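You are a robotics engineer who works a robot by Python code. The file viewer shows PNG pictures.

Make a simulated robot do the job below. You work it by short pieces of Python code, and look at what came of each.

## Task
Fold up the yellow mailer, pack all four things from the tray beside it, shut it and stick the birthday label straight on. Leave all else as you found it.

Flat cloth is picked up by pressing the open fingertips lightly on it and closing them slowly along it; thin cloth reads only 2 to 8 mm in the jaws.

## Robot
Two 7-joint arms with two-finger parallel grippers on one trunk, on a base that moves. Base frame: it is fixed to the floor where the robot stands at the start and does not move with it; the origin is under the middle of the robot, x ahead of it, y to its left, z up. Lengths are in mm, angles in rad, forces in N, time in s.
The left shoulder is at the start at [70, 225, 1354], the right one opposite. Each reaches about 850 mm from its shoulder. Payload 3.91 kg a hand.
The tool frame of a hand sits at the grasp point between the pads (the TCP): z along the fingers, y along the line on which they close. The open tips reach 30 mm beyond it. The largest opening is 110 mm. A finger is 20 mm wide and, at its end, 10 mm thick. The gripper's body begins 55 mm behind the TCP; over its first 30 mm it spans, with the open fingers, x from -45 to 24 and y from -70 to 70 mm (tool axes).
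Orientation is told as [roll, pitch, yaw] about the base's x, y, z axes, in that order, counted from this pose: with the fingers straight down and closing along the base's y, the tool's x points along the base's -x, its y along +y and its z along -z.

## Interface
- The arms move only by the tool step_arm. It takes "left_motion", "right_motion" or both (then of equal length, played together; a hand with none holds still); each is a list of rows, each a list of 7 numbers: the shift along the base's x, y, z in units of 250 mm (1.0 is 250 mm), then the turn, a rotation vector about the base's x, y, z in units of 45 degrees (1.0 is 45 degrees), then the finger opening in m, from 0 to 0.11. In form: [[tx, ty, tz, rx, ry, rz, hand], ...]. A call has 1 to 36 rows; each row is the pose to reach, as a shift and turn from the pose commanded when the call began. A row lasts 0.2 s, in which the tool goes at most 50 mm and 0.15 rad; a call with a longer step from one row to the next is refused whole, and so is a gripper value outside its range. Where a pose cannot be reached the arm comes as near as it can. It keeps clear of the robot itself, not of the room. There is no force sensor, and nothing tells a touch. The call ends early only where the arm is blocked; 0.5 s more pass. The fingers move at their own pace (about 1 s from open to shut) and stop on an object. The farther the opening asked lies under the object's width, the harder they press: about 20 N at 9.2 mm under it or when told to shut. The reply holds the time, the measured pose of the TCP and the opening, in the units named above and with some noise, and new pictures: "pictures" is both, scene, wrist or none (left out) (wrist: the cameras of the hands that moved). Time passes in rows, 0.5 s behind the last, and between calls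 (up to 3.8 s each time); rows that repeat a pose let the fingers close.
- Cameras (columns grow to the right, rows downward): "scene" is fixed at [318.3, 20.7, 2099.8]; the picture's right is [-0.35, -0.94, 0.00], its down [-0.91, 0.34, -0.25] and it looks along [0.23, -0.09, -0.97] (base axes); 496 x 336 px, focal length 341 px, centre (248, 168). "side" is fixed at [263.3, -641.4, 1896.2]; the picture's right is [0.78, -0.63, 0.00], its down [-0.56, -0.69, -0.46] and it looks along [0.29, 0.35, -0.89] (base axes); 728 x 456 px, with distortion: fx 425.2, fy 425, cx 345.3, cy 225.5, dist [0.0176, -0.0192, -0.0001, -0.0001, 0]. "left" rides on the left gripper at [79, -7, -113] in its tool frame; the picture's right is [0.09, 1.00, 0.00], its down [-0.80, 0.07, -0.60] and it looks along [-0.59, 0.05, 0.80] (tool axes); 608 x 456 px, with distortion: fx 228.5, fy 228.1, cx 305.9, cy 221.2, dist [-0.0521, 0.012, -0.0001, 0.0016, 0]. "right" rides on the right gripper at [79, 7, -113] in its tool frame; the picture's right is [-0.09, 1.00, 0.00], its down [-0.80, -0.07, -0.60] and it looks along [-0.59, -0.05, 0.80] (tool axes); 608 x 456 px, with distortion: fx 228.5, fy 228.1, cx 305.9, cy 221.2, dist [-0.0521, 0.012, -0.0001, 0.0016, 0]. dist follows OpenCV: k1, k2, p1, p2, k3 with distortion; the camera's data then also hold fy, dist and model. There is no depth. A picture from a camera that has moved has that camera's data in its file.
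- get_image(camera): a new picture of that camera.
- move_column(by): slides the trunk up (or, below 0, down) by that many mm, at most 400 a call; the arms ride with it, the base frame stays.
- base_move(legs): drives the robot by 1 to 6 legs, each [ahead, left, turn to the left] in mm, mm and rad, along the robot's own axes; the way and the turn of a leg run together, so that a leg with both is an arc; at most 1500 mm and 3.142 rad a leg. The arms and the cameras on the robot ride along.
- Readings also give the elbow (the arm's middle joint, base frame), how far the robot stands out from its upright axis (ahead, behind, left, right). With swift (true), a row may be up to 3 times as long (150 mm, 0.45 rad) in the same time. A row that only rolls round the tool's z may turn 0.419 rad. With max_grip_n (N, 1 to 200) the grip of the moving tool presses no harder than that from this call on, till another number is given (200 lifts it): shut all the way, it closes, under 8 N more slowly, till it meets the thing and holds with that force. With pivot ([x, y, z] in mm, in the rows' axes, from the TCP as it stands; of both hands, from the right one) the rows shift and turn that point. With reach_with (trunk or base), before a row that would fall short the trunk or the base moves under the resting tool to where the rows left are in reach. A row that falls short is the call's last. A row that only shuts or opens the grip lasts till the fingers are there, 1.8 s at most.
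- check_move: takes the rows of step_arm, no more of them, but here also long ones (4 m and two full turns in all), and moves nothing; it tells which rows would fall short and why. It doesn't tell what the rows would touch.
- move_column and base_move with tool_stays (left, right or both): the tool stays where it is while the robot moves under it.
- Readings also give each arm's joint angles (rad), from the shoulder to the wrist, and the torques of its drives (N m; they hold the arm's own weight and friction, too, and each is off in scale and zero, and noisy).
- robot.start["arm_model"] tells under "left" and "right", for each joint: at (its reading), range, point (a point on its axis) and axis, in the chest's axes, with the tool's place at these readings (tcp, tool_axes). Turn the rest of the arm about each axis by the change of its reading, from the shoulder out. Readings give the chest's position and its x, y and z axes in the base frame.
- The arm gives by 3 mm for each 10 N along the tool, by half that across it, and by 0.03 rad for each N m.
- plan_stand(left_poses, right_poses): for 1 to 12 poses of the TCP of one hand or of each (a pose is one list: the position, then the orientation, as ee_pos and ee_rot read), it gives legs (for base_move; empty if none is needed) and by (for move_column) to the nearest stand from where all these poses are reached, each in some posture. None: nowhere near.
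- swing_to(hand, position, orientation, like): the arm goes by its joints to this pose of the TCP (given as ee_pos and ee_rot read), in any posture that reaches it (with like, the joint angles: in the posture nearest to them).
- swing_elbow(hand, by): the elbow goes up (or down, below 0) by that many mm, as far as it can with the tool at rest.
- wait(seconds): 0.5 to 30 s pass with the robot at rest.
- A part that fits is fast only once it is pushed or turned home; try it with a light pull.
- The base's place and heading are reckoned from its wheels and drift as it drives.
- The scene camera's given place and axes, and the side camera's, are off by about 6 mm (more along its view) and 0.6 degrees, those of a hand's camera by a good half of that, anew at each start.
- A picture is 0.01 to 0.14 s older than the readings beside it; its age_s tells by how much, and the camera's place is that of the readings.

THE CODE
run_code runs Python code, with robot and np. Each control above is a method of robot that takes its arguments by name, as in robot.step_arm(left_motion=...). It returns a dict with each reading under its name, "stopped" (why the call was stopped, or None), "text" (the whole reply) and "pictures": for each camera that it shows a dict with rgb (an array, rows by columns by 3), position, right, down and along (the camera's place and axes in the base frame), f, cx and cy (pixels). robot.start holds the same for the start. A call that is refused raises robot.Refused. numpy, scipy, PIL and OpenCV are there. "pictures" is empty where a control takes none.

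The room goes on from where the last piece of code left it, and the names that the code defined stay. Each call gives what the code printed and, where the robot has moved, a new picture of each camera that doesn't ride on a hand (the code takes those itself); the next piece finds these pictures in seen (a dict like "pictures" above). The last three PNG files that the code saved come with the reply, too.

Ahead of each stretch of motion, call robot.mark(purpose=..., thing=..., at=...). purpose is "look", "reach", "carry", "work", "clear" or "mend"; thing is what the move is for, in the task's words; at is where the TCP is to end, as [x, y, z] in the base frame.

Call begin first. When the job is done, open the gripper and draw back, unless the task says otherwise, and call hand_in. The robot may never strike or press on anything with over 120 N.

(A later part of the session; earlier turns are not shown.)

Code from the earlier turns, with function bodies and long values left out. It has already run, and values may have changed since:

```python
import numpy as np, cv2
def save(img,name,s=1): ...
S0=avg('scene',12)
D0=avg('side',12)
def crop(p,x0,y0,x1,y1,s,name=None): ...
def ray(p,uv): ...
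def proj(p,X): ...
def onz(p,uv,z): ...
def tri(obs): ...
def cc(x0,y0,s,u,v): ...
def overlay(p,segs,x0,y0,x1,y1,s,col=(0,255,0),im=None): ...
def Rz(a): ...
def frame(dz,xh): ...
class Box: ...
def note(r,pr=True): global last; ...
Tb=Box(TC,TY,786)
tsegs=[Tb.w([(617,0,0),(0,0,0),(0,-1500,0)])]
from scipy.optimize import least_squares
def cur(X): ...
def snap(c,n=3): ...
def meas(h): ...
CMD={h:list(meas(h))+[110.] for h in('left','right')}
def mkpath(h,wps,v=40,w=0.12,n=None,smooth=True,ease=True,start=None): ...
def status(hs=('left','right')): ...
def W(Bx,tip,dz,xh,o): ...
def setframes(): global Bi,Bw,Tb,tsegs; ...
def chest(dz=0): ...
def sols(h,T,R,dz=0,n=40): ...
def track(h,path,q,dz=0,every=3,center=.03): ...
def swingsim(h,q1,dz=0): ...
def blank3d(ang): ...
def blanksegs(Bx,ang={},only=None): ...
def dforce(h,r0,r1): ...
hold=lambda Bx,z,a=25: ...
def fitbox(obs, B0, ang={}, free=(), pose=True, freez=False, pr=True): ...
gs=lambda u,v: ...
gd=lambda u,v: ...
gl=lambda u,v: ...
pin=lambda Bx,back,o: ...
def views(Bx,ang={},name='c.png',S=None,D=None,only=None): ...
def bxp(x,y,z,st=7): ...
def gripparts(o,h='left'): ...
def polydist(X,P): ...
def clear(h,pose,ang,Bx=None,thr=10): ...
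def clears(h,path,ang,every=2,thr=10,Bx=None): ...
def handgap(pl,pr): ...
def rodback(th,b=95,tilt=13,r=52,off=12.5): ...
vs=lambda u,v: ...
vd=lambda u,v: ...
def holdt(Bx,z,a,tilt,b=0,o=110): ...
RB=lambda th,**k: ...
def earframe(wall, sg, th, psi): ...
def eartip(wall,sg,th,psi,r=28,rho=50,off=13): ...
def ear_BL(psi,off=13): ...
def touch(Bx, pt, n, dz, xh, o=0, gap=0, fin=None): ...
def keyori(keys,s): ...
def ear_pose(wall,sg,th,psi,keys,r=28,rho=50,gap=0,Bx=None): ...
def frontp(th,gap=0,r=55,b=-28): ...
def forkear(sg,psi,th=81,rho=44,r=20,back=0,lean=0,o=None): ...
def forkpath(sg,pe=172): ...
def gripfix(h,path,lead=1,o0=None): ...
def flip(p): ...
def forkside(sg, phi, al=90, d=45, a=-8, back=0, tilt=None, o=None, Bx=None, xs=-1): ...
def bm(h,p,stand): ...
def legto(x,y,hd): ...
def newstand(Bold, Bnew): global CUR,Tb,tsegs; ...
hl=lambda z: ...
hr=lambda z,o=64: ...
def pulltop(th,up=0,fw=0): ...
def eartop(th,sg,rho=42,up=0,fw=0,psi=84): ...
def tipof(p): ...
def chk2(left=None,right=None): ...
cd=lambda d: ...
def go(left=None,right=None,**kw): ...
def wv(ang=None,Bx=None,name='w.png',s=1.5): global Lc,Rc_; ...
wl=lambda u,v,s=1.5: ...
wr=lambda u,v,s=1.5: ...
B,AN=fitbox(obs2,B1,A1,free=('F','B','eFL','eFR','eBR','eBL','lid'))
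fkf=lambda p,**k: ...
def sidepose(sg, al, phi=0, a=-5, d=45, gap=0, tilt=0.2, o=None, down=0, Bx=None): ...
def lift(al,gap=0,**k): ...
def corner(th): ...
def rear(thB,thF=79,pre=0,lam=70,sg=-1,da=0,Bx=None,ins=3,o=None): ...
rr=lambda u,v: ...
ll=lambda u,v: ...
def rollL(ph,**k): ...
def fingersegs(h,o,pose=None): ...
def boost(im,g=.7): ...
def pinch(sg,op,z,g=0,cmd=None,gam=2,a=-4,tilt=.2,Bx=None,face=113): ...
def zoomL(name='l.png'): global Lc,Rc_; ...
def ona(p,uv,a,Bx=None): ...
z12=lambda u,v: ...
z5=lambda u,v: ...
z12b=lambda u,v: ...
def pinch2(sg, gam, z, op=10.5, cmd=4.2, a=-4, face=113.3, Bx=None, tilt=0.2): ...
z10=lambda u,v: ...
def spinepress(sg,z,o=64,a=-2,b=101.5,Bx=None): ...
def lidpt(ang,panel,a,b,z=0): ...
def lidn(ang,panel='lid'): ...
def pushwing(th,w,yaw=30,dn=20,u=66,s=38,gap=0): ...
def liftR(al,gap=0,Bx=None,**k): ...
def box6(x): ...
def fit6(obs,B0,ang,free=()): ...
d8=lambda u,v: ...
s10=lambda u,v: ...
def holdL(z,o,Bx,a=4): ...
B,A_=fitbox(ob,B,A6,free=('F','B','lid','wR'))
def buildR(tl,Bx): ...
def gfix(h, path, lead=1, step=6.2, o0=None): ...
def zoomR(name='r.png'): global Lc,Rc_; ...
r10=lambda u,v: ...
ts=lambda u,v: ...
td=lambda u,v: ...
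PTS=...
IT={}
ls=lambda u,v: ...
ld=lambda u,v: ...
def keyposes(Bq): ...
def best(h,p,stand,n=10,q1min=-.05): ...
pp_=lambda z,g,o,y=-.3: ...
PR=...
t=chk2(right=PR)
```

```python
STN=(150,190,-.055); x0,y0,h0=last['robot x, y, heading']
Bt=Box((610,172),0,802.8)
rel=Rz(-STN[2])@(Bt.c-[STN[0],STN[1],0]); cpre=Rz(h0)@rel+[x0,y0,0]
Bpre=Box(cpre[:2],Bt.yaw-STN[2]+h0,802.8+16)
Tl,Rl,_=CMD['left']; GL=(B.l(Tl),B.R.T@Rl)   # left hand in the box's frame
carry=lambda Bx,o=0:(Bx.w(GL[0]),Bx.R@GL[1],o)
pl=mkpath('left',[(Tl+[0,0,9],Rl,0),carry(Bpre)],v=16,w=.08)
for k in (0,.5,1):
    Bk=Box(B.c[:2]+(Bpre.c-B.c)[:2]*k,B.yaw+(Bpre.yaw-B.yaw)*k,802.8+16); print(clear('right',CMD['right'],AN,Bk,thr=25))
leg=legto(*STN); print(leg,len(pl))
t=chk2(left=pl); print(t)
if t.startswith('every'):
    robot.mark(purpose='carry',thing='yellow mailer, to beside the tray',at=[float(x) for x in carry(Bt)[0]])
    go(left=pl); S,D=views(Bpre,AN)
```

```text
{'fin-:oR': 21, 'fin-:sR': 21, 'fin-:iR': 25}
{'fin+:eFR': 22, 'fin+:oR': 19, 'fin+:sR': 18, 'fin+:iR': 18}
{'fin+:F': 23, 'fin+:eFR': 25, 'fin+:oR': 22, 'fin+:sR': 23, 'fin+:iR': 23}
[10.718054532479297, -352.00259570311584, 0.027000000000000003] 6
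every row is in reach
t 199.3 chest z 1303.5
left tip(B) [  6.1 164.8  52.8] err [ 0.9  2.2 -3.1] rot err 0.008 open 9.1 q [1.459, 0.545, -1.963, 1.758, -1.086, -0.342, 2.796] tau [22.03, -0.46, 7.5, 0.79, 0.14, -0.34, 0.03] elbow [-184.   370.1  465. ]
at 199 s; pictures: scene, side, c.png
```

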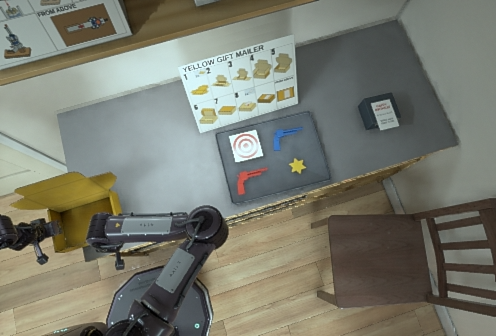

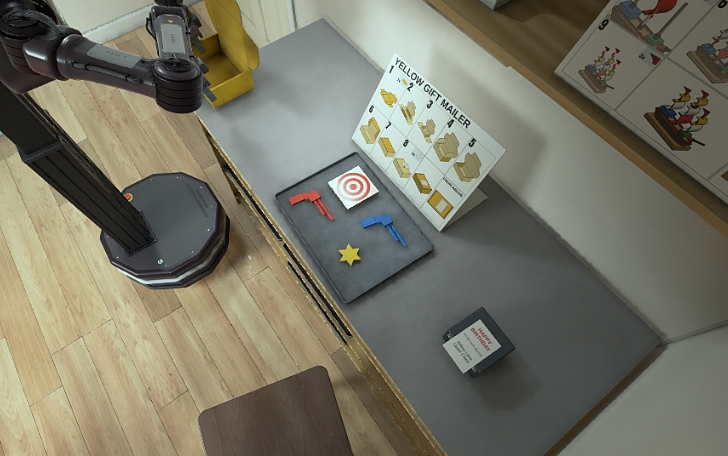

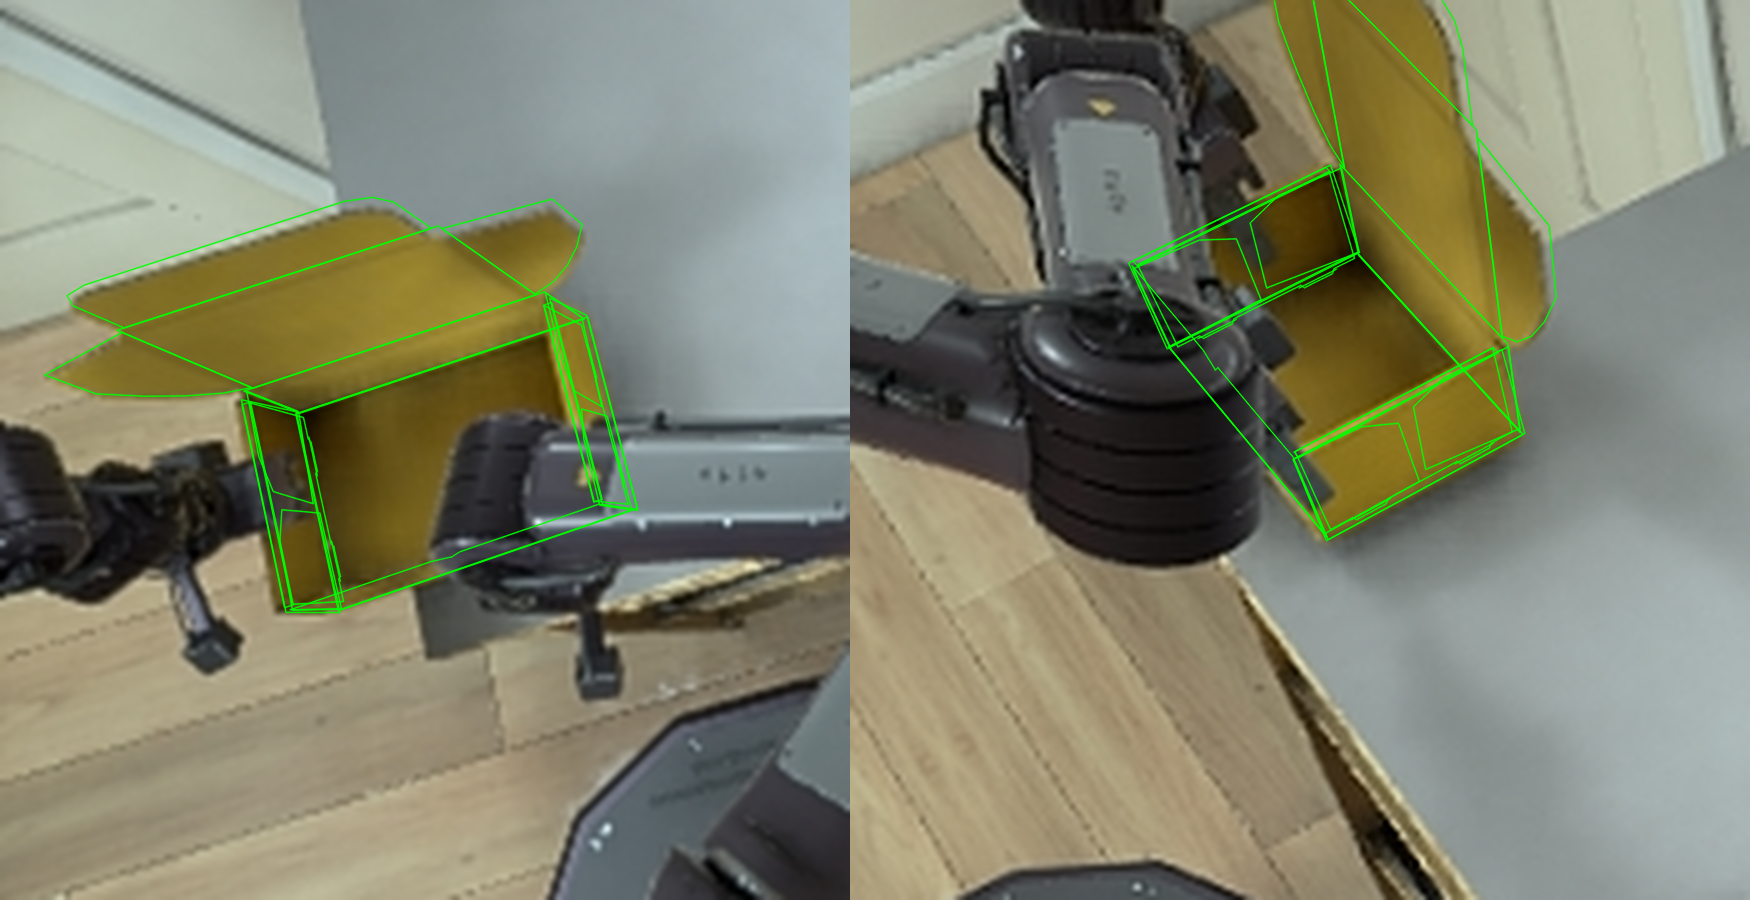

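```python
def ride(r0,r1):
    (x0,y0,h0),(x1,y1,h1)=r0['robot x, y, heading'],r1['robot x, y, heading']; Rr=Rz(h1-h0)
    for h in CMD: CMD[h]=[Rr@(CMD[h][0]-[x0,y0,0])+[x1,y1,0],Rr@CMD[h][1],CMD[h][2]]
r0=last
robot.mark(purpose='carry',thing='yellow mailer, to beside the tray',at=[float(x) for x in carry(Bt)[0]])
r=robot.base_move(legs=[leg]); note(r); ride(r0,last); status()
S,D=snap('scene',10),snap('side',10); Rc_=snap('right',10); Lc=snap('left',6)
tsq=[np.array([IT[k] for k in('tFL','tFR','tNR','tNL','tFL')]),np.array([IT[k] for k in('trFL','trFR','trNR','trNL','trFL')])]+[IT[k][None] for k in('rG1','rG2','rM','bG1','bG2','bM','s0','s1','s2','s3','s4','s5')]
save(overlay(Rc_,tsq+tsegs,0,0,608,456,3),'r.png')
```

```text
t 201.9 stopped None base [150.5, 199.9, -0.046] chest z 1305.1
t 201.9 chest z 1305.1
left tip(B) [ 108.1 -146.5   53.6] err [ 3.7  1.2 -2.4] rot err 0.008 open 9.1 q [1.461, 0.545, -1.963, 1.758, -1.087, -0.342, 2.796] tau [21.76, -0.61, 7.69, 0.95, 0.06, -0.32, 0.01] elbow [-90.4  49.9 463.1]
right tip(B) [ 113.2 -415.4  108.6] err [ 4.5 -3.1  0.6] rot err 0.005 open 45.2 q [1.319, 0.86, -1.707, 2.194, -1.264, -0.541, 2.82] tau [11.95, 1.52, 6.18, 3.56, 0.34, -0.19, 0.08] elbow [  98.7 -734.6  446.8]
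at 202 s; pictures: scene, side, r.png
```

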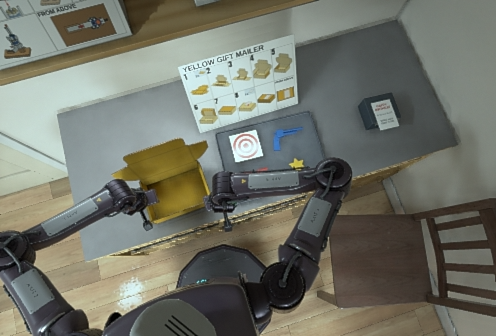

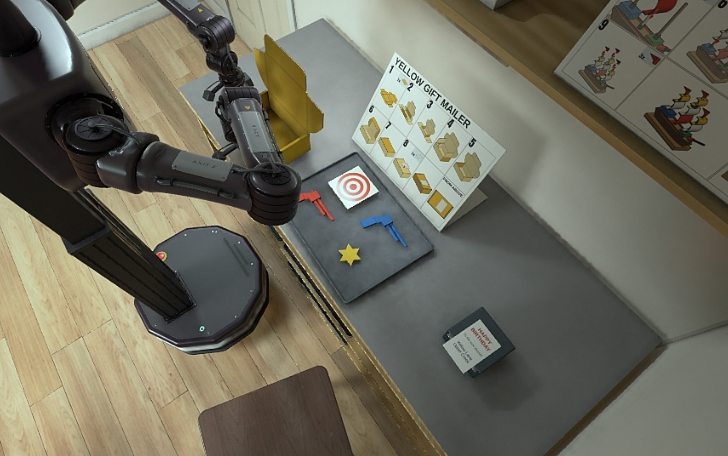

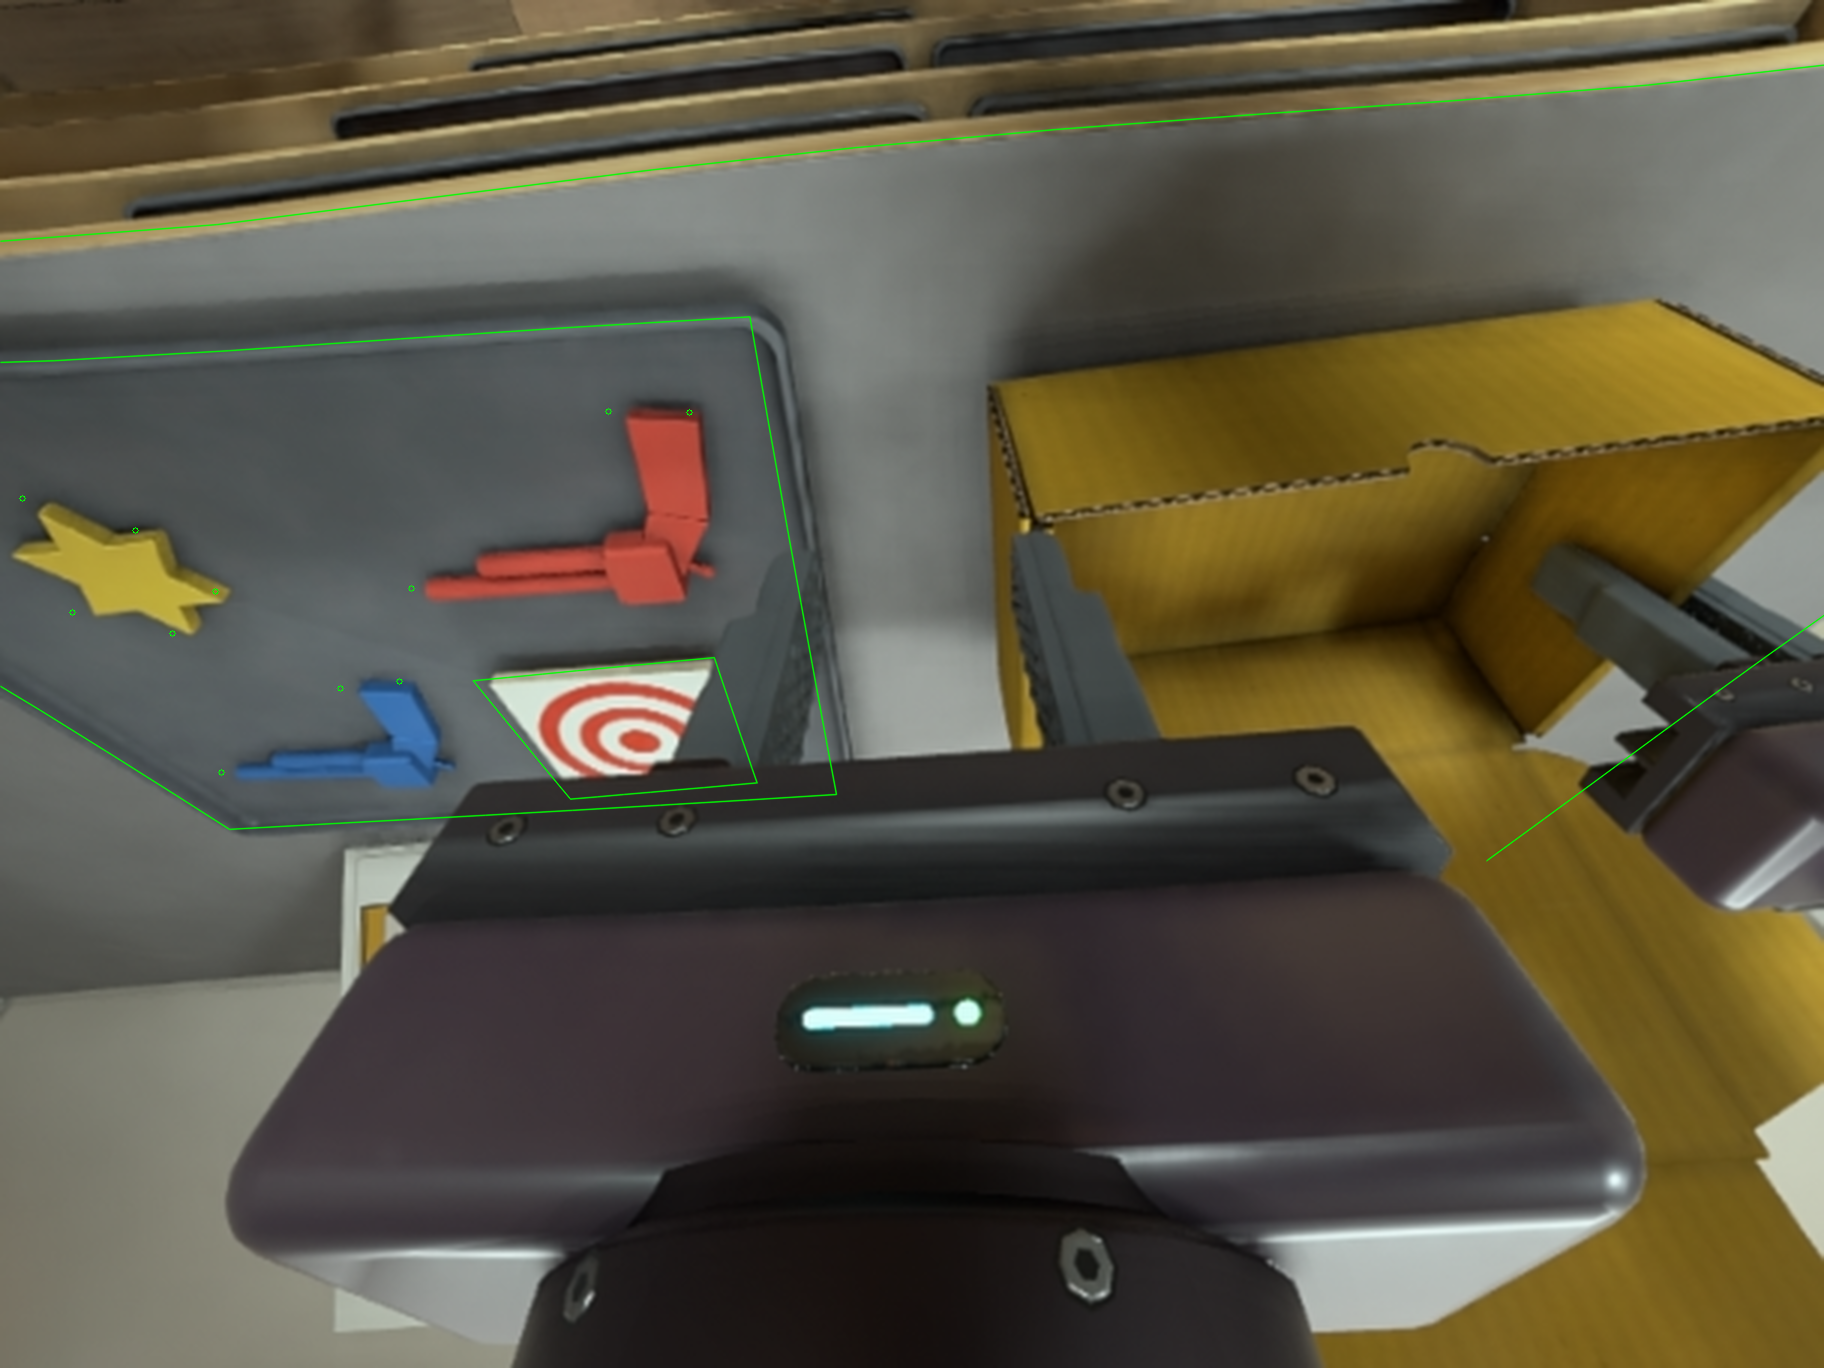

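```python
r3=lambda u,v:cc(0,0,3,u,v)
RO={'rG1':(699,418),'rG2':(628,418),'rM':(427,588),'bG1':(417,686),'bG2':(360,689),'bM':(236,771),'tNR':(490,685),'s0':(228,597),'s1':(193,633),'s5':(162,541),'s4':(39,517),'s2':(95,613),'s3':(13,553)}
edge=[(5,261),(450,203),(900,153),(1350,109),(1800,71)]
def drift(cam,RO,edge,r3=r3):
    def mv(x):
        q=dict(cam); R=Rz(x[2]/300); c=np.array([600,0,0.])
        q['position']=R@(cam['position']-c)+c+[x[0],x[1],0]
        for k in('right','down','along'): q[k]=R@cam[k]
        return q
    def res(x):
        q=mv(x); r=[]
        for k,uv in RO.items():
            a,b=PTS[k]; X,_=tri([(S0,ts(*a)),(D0,td(*b)),(q,r3(*uv))]); r+=list(proj(q,X)-r3(*uv))+list(proj(S0,X)-ts(*a))+list(proj(D0,X)-td(*b))
        for uv in edge: r.append(Tb.l(onz(q,r3(*uv),800.5))[0]*.7)
        return np.array(r)
    so=least_squares(res,np.zeros(3),loss='soft_l1'); print(so.x,np.degrees(so.x[2]/300),np.abs(so.fun).max(),np.std(so.fun)); return so.x,mv(so.x)
S0,D0=S,D
x,q=drift(Rc_,RO,edge)
for k,uv in RO.items():
    a,b=PTS[k]; X,r=tri([(S0,ts(*a)),(D0,td(*b)),(q,r3(*uv))]); print(k,X.round(1),r)
```

```text
[-2.6 -5.3 -1.9] -0.3653030835005028 1.4521764329028883 0.42501331018927035
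rG1 [528.7 -32.  813.5] [array([ 0.3, -0.1]), array([-0.2,  0. ]), array([0.9, 0.2])]
rG2 [523.4 -56.6 813.8] [array([-0.1, -0.3]), array([-0.2,  0.1]), array([-0.5, -0.4])]
rM [ 585.2 -175.1  810.6] [array([-0. ,  0.1]), array([-0.1,  0.3]), array([0.5, 0.7])]
bG1 [ 644.2 -225.5  808. ] [array([-0.1, -0.2]), array([-0.1, -0. ]), array([-0.5, -0.3])]
bG2 [ 636.9 -248.8  812.5] [array([-0.2, -0.1]), array([-0.1,  0.3]), array([-0.2,  0.1])]
bM [ 690.5 -370.3  811.9] [array([0., 0.]), array([-0.2,  0.4]), array([0.7, 0.7])]
tNR [ 637.7 -177.   820.6] [array([-0. ,  0.3]), array([ 0.4, -0.4]), array([-0.4, -0.3])]
s0 [ 572.4 -258.8  810.8] [array([0.2, 0.1]), array([-0.1, -0. ]), array([0.8, 0.3])]
s1 [ 587.6 -291.1  812.5] [array([-0.1,  0.3]), array([0.2, 0.2]), array([0.4, 0.6])]
s5 [ 538.7 -256.4  812. ] [array([-0.1,  0.1]), array([ 0.4, -0.4]), array([-1.1, -1. ])]
s4 [ 519.8 -285.1  813.4] [array([ 0.3, -0.1]), array([ 0.2, -0.6]), array([-0.6, -1.5])]
s2 [ 568.6 -318.2  813. ] [array([-0. ,  0.2]), array([0.1, 0.2]), array([0.6, 0.7])]
s3 [ 534.8 -316.8  812.3] [array([-0.3,  0.4]), array([0.6, 0.1]), array([-1. ,  0.3])]
at 202 s; pictures: none, as the robot has not moved
```

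```python
Bo=Box((600+x[0],x[1]),x[2]/300,0); Bn_=Box((600,0),0,0); newstand(Bo,Bn_)
for k in IT: IT[k]=Bn_.w(Bo.l(IT[k]))
def boxfromL():
    Tl,Rl,_=CMD['left']; Rb=Rl@GL[1].T; yaw=np.arctan2(Rb[1,0],Rb[0,0]); c=Tl-Rz(yaw)@GL[0]; return Box(c[:2],yaw,c[2])
Bh=boxfromL(); print(Bh.c,np.degrees(Bh.yaw))
B=Box(Bh.c[:2],Bh.yaw,802.8)
e=IT['tFL']+IT['tFR']-IT['tNL']-IT['tNR']; Tg=Box(IT['tC'][:2],np.arctan2(e[1],e[0]),818); print(Tg.c,np.degrees(Tg.yaw))
gT=lambda z,o=110,p=(0,0):W(Tg,(p[0],p[1],z),(.15,0,-1),(-1,0,0),o)
T,R,o=CMD['right']
pr=mkpath('right',[(T+[40,-85,0],frame((.2,.05,-1),(-1,.07,0)),85),gT(42)],v=36)
pl=mkpath('left',[carry(Box(B.c[:2],B.yaw,802.8-.8))],n=len(pr))
clears('right',pr,AN,every=1,thr=20)
PR=gfix('right',pr,lead=2); t=chk2(left=pl,right=PR); print(len(pr),t)
if t.startswith('every'):
    robot.mark(purpose='reach',thing='target board on the tray',at=[float(v) for v in gT(-10)[0]])
    go(left=pl,right=PR)
    Rc_=snap('right',14); save(crop(Rc_,130,60,480,290,5),'r.png')
```

```text
stand [-1.6 -5.3] -0.28951936939587347
[610.6 186.  818.8] 0.5156620156177437
[ 703.7 -120.3  818. ] -5.586228744156491
9 every row is in reach
t 204.2 chest z 1306.6
left tip(B) [  7.2 104.8  37.2] err [ 2.  -3.4 -2. ] rot err 0.005 open 9.1 q [1.421, 0.536, -1.977, 1.724, -1.044, -0.365, 2.77] tau [21.29, -0.46, 6.86, 0.85, 0.09, -0.17, -0.15] elbow [-103.4  361.5  453.3]
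right tip(B) [  93.8 -314.9   56.3] err [ 3.7 -7.8 -0.9] rot err 0.003 open 110.1 q [1.314, 0.801, -1.679, 1.3, -1.112, -0.169, 2.1] tau [17.97, 2.09, 7.44, 1.79, 0.44, -0.21, 0.13] elbow [-195.8 -422.9  444.2]
at 204 s; pictures: scene, side, r.png
```

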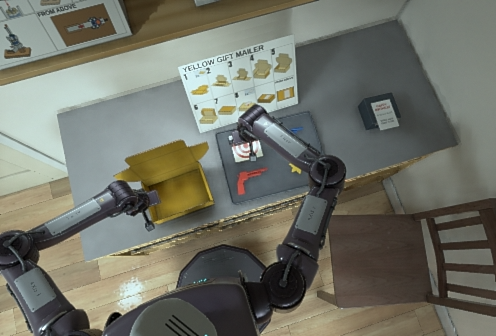

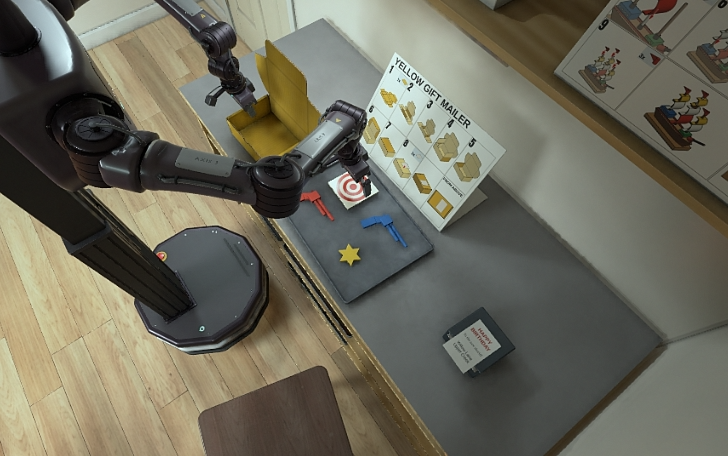

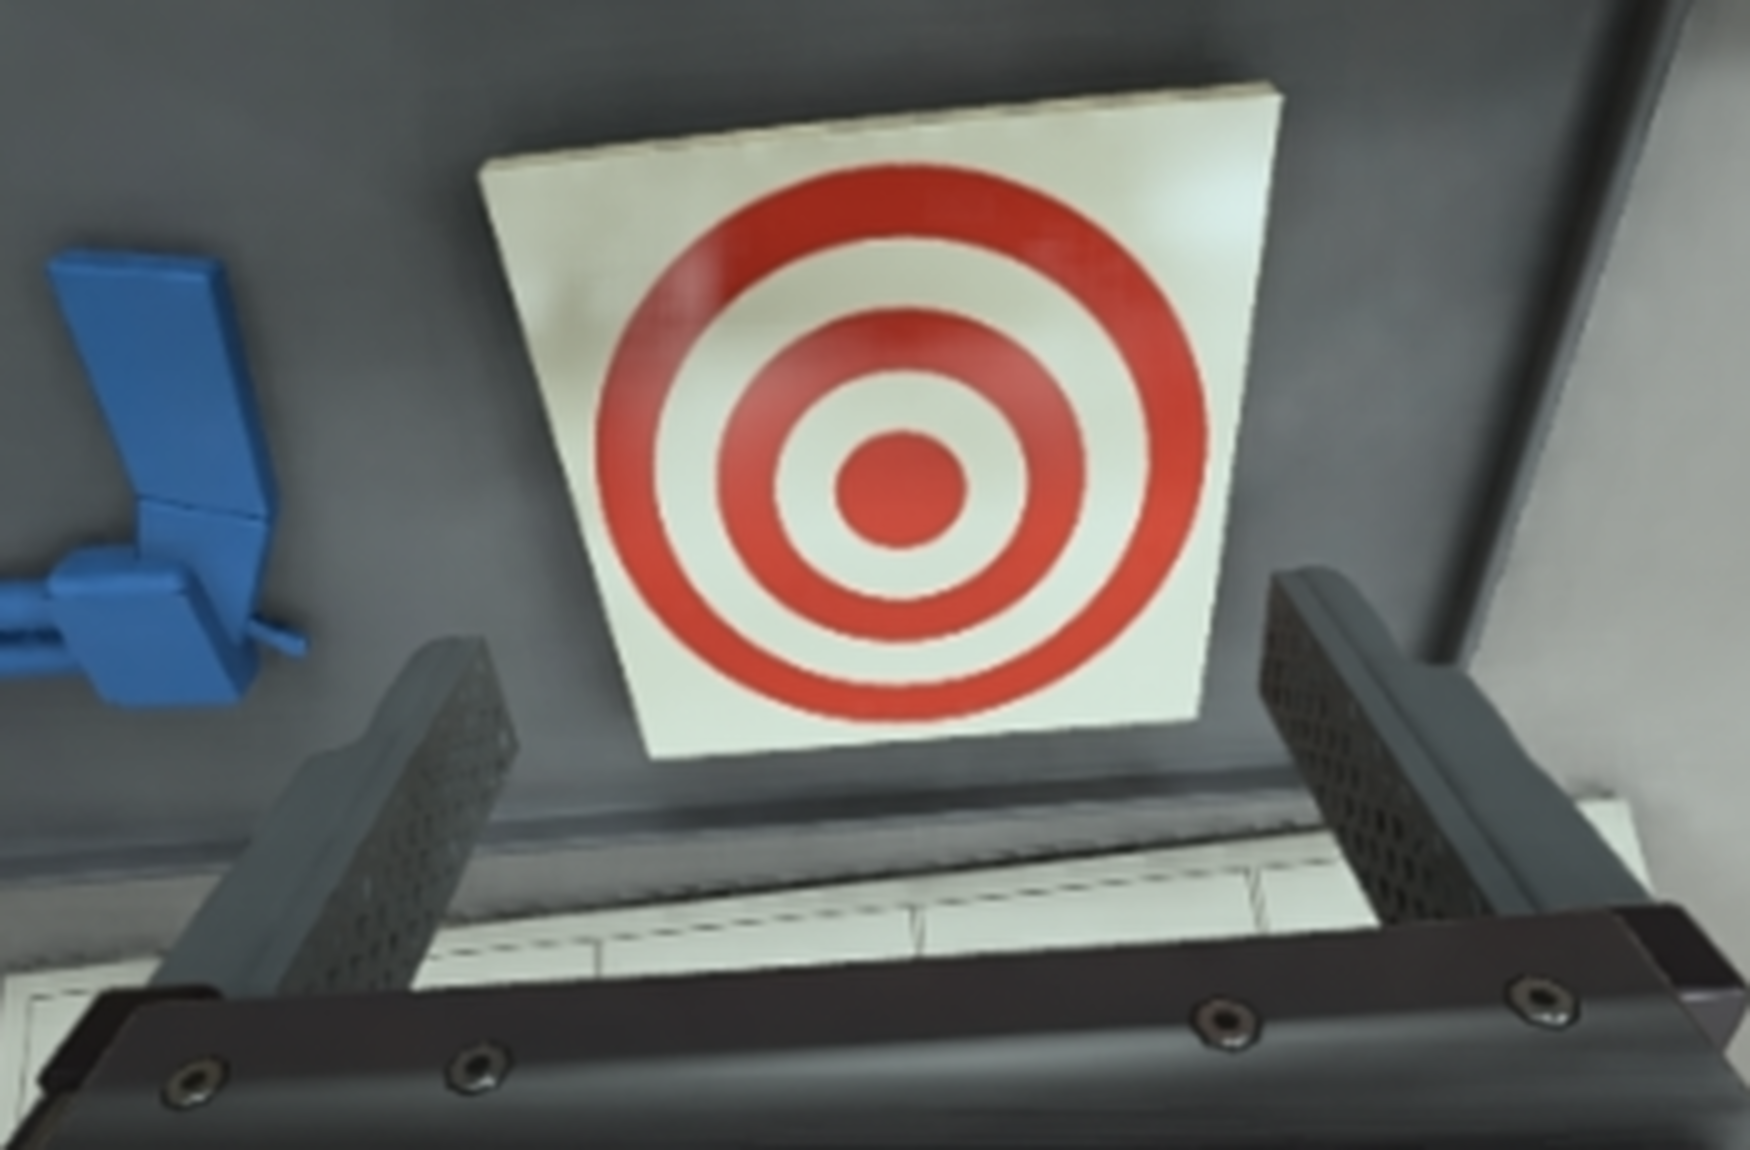

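```python
r5=lambda u,v:cc(130,60,5,u,v)
TC={'tNR':(480,176),'tNL':(1283,97),'tFL':(1197,717),'tFR':(650,760)}
for z in(812,815,818,821):
    P_={k:onz(Rc_,r5(*uv),z) for k,uv in TC.items()}
    print(z,[np.linalg.norm(P_[a]-P_[b]).round(1) for a,b in(('tFL','tFR'),('tFR','tNR'),('tNR','tNL'),('tNL','tFL'))],np.mean(list(P_.values()),0))
S,D=snap('scene',4),snap('side',4)
def tonew(p):
    q=dict(p); Rr=Bo.R.T; q['position']=Bn_.w(Bo.l(p['position']))
    for k in('right','down','along'): q[k]=Rr@p[k]
    return q
S1,D1,R1=tonew(S0),tonew(D0),tonew(q)
for k,uv in TC.items():
    a,b=PTS[k]; print(k,*tri([(S1,ts(*a)),(D1,td(*b)),(Rc_,r5(*uv))]))
print('two hand views',tri([(R1,r3(490,685)),(Rc_,r5(480,176))]),tri([(R1,r3(641,742)),(Rc_,r5(901,490))]),tri([(R1,r3(360,689)),(Rc_,r5(48,270))]),tri([(R1,r3(417,686)),(Rc_,r5(208,283))]))
save(crop(R1,150,210,260,270,14),'a.png'); save(crop(Rc_,215,65,400,105,9),'b.png'); save(boost(crop(D1,320,160,390,215,18)),'d.png')
```

```text
812 [np.float64(114.1), np.float64(113.9), np.float64(113.5), np.float64(113.1)] [ 706.7 -122.9  812. ]
815 [np.float64(112.2), np.float64(112.0), np.float64(111.6), np.float64(111.2)] [ 705.  -122.7  815. ]
818 [np.float64(110.3), np.float64(110.0), np.float64(109.7), np.float64(109.3)] [ 703.4 -122.5  818. ]
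821 [np.float64(108.3), np.float64(108.1), np.float64(107.8), np.float64(107.4)] [ 701.7 -122.3  821. ]
tNR [ 642.  -171.3  819.2] [array([-0.1,  0.2]), array([ 0.5, -0.3]), array([-1. , -1.5])]
tNL [654.9 -59.8 813.1] [array([ 0.1, -0. ]), array([0.4, 0. ]), array([ 1.7, -1.5])]
tFL [765.7 -71.7 815.9] [array([0.1, 0.3]), array([0.4, 0. ]), array([1.1, 0.3])]
tFR [ 752.2 -181.6  820.4] [array([0.1, 0.3]), array([0.2, 0.1]), array([0.9, 1. ])]
two hand views (array([ 642.5, -171. ,  820.4]), [array([0.4, 0.1]), array([-0.8, -0.3])]) (array([ 701. , -122.1,  821.4]), [array([-0.1, -0.1]), array([0.3, 0.2])]) (array([ 643.2, -245.4,  810.1]), [array([ 0.3, -0. ]), array([-0.5, -0.1])]) (array([ 652.1, -224.3,  804.8]), [array([-0.6,  0. ]), array([1. , 0.2])])
at 204 s; pictures: a.png, b.png, d.png
```

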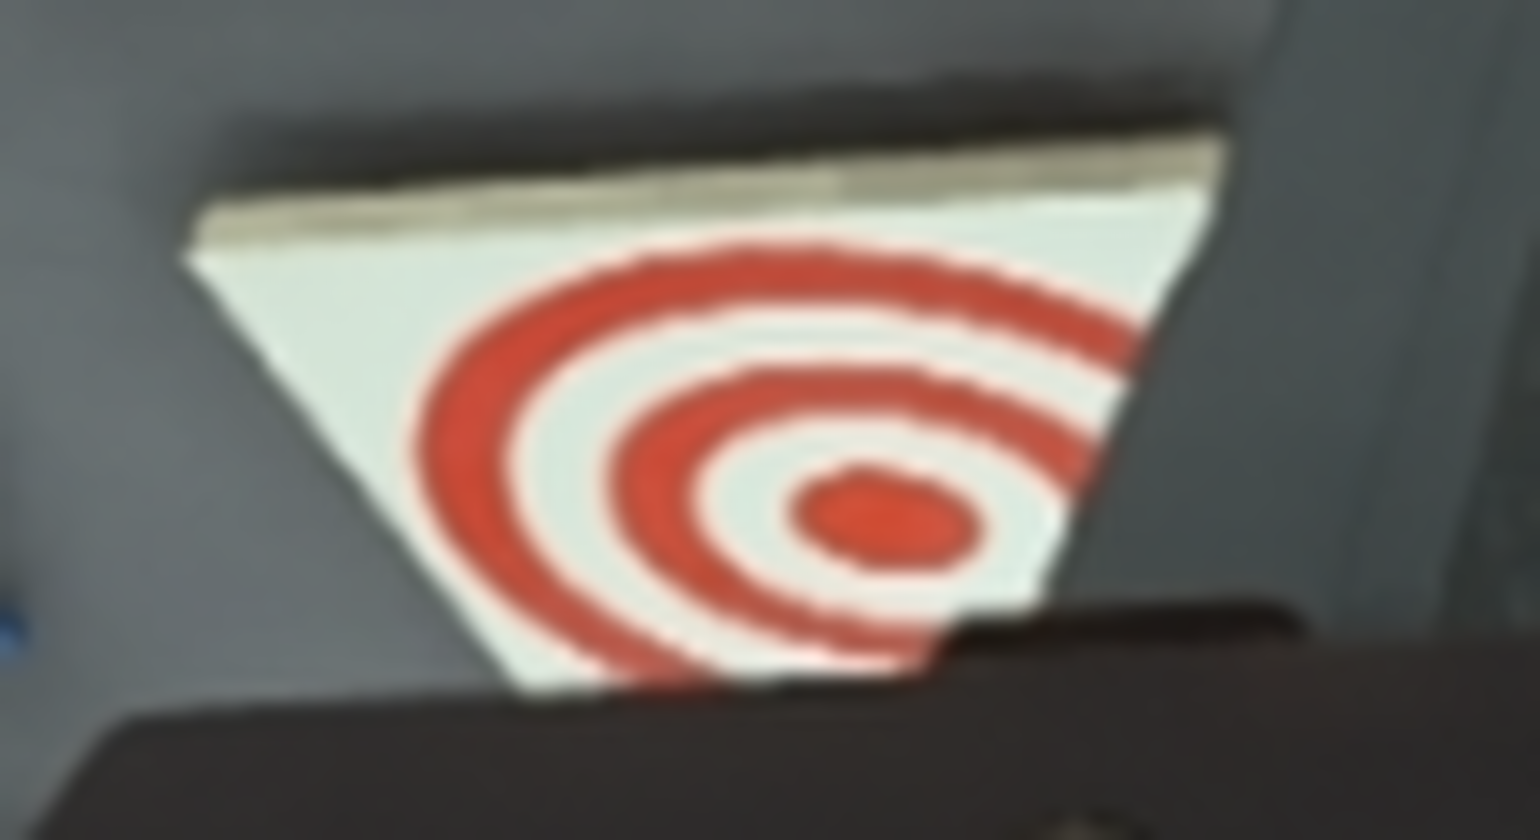

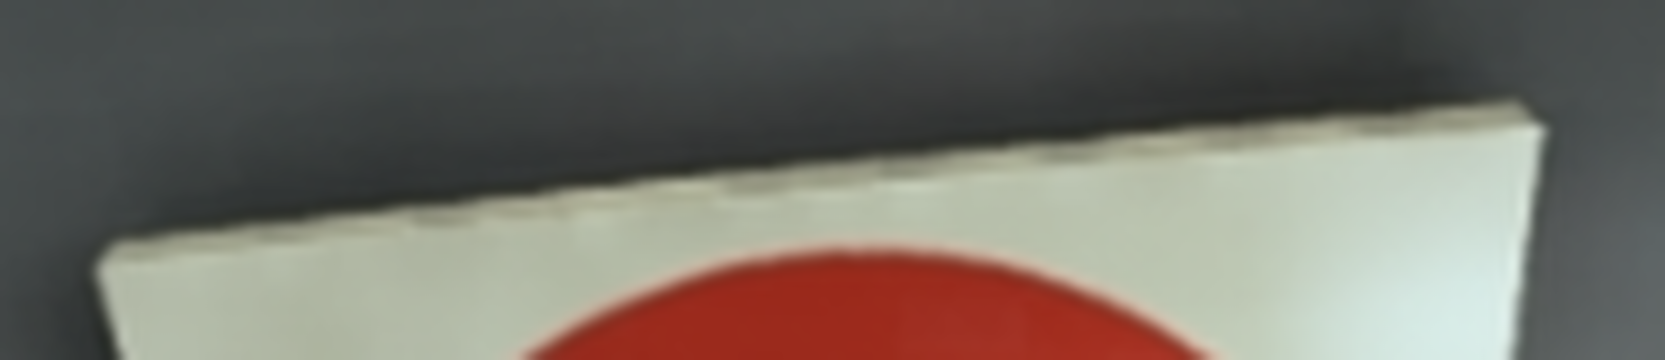

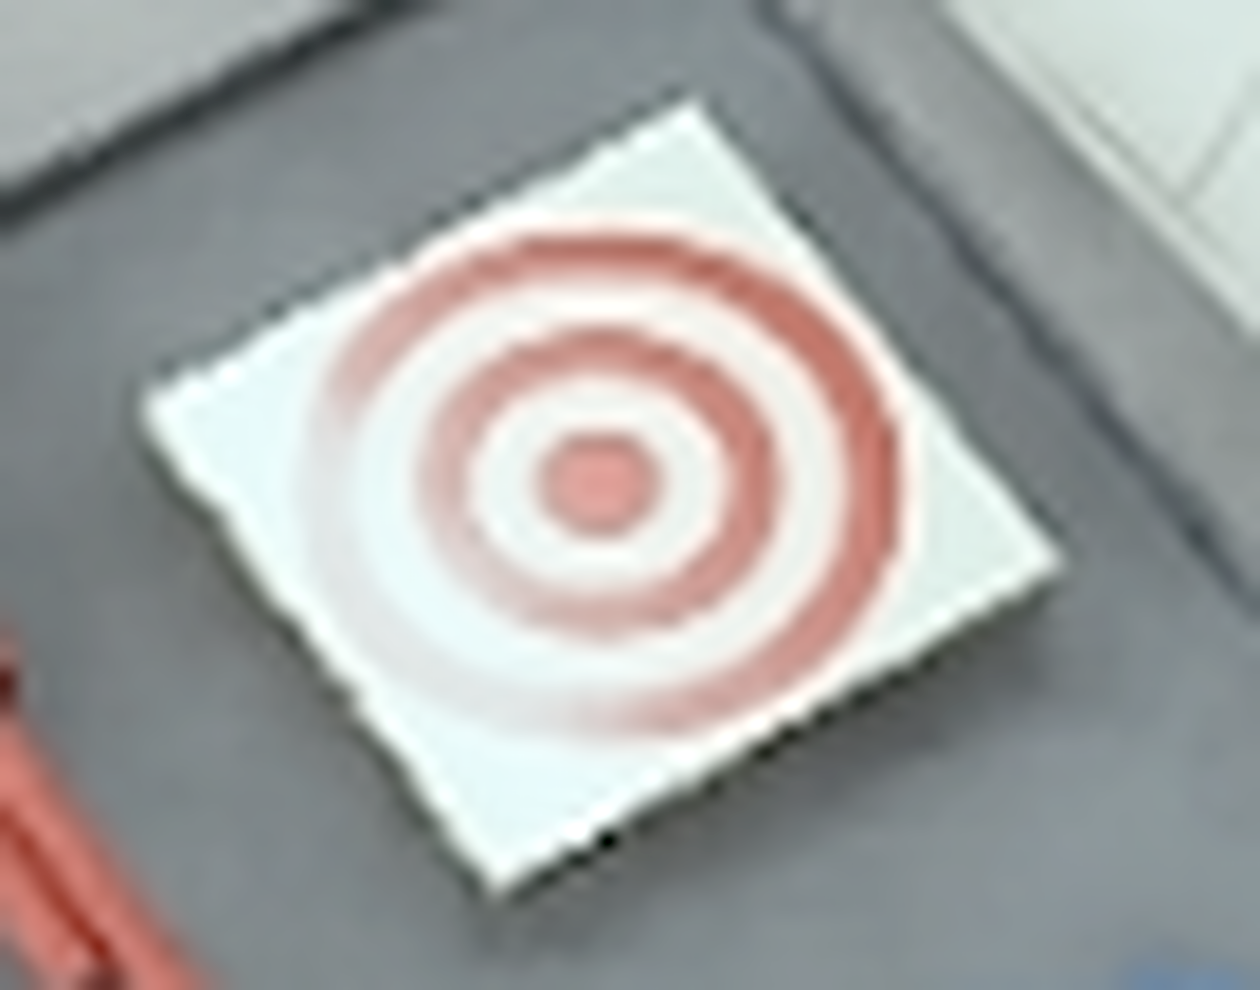

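```python
T,R=meas('right')
# fingertip inner corners as seen, in the tool frame (camera calibration check)
for uv,xx in(((484,637),10),((520,748),-10),((1271,576),10),((1259,692),-10)):
    o_=R.T@(Rc_['position']-T); v=R.T@ray(Rc_,r5(*uv)); print(xx,(o_+v*(30-o_[2])/v[2]).round(1))
P_={k:onz(Rc_,r5(*uv),819.5) for k,uv in TC.items()}
e=P_['tFL']+P_['tFR']-P_['tNL']-P_['tNR']; e2=P_['tFL']+P_['tNL']-P_['tFR']-P_['tNR']
Tg=Box(np.mean(list(P_.values()),0)[:2],(np.arctan2(e[1],e[0])+np.arctan2(-e2[0],e2[1]))/2,819.5); print(Tg.c,np.degrees(Tg.yaw),np.degrees(np.arctan2(e[1],e[0])))
def sync(h,keep=(0,0,0)):
    T,R=meas(h); OFF[h]=T-CMD[h][0]; return OFF[h]
OFF={}; print(sync('right'),sync('left'))
corr=lambda h,p:(p[0]-OFF[h],p[1],p[2])
pr=mkpath('right',[corr('right',gT(6))],v=12)
robot.mark(purpose='reach',thing='target board on the tray',at=[float(v) for v in gT(-10)[0]])
go(right=pr); T,R=meas('right'); print(Tg.l(T+30*R[:,2]))
Rc_=snap('right',20); save(crop(Rc_,180,60,430,240,7),'r.png')
save(np.hstack([crop(Rc_,205,165,265,225,14),crop(Rc_,355,155,415,215,14)]),'b.png')
```

```text
10 [ 10.1 -55.4  30. ]
-10 [ -8.9 -55.4  30. ]
10 [ 9.7 55.3 30. ]
-10 [-8.9 55.6 30. ]
[ 702.5 -122.4  819.5] -5.767767563354417 -5.9653296371151905
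[ 3.7 -7.8 -0.9] [ 2.  -3.4 -2. ]
t 205.4 chest z 1302.2
right tip(B) [  88.9 -308.5   22.1] err [ 3.5 -7.  -1.4] rot err 0.001 open 110.1 q [1.285, 0.77, -1.738, 1.276, -1.031, -0.168, 2.108] tau [17.44, 1.69, 7.42, 1.09, 0.35, -0.18, 0.13] elbow [-195.4 -419.   432.1]
[-0.3  0.8  5.4]
at 205 s; pictures: scene, side, r.png, b.png
```

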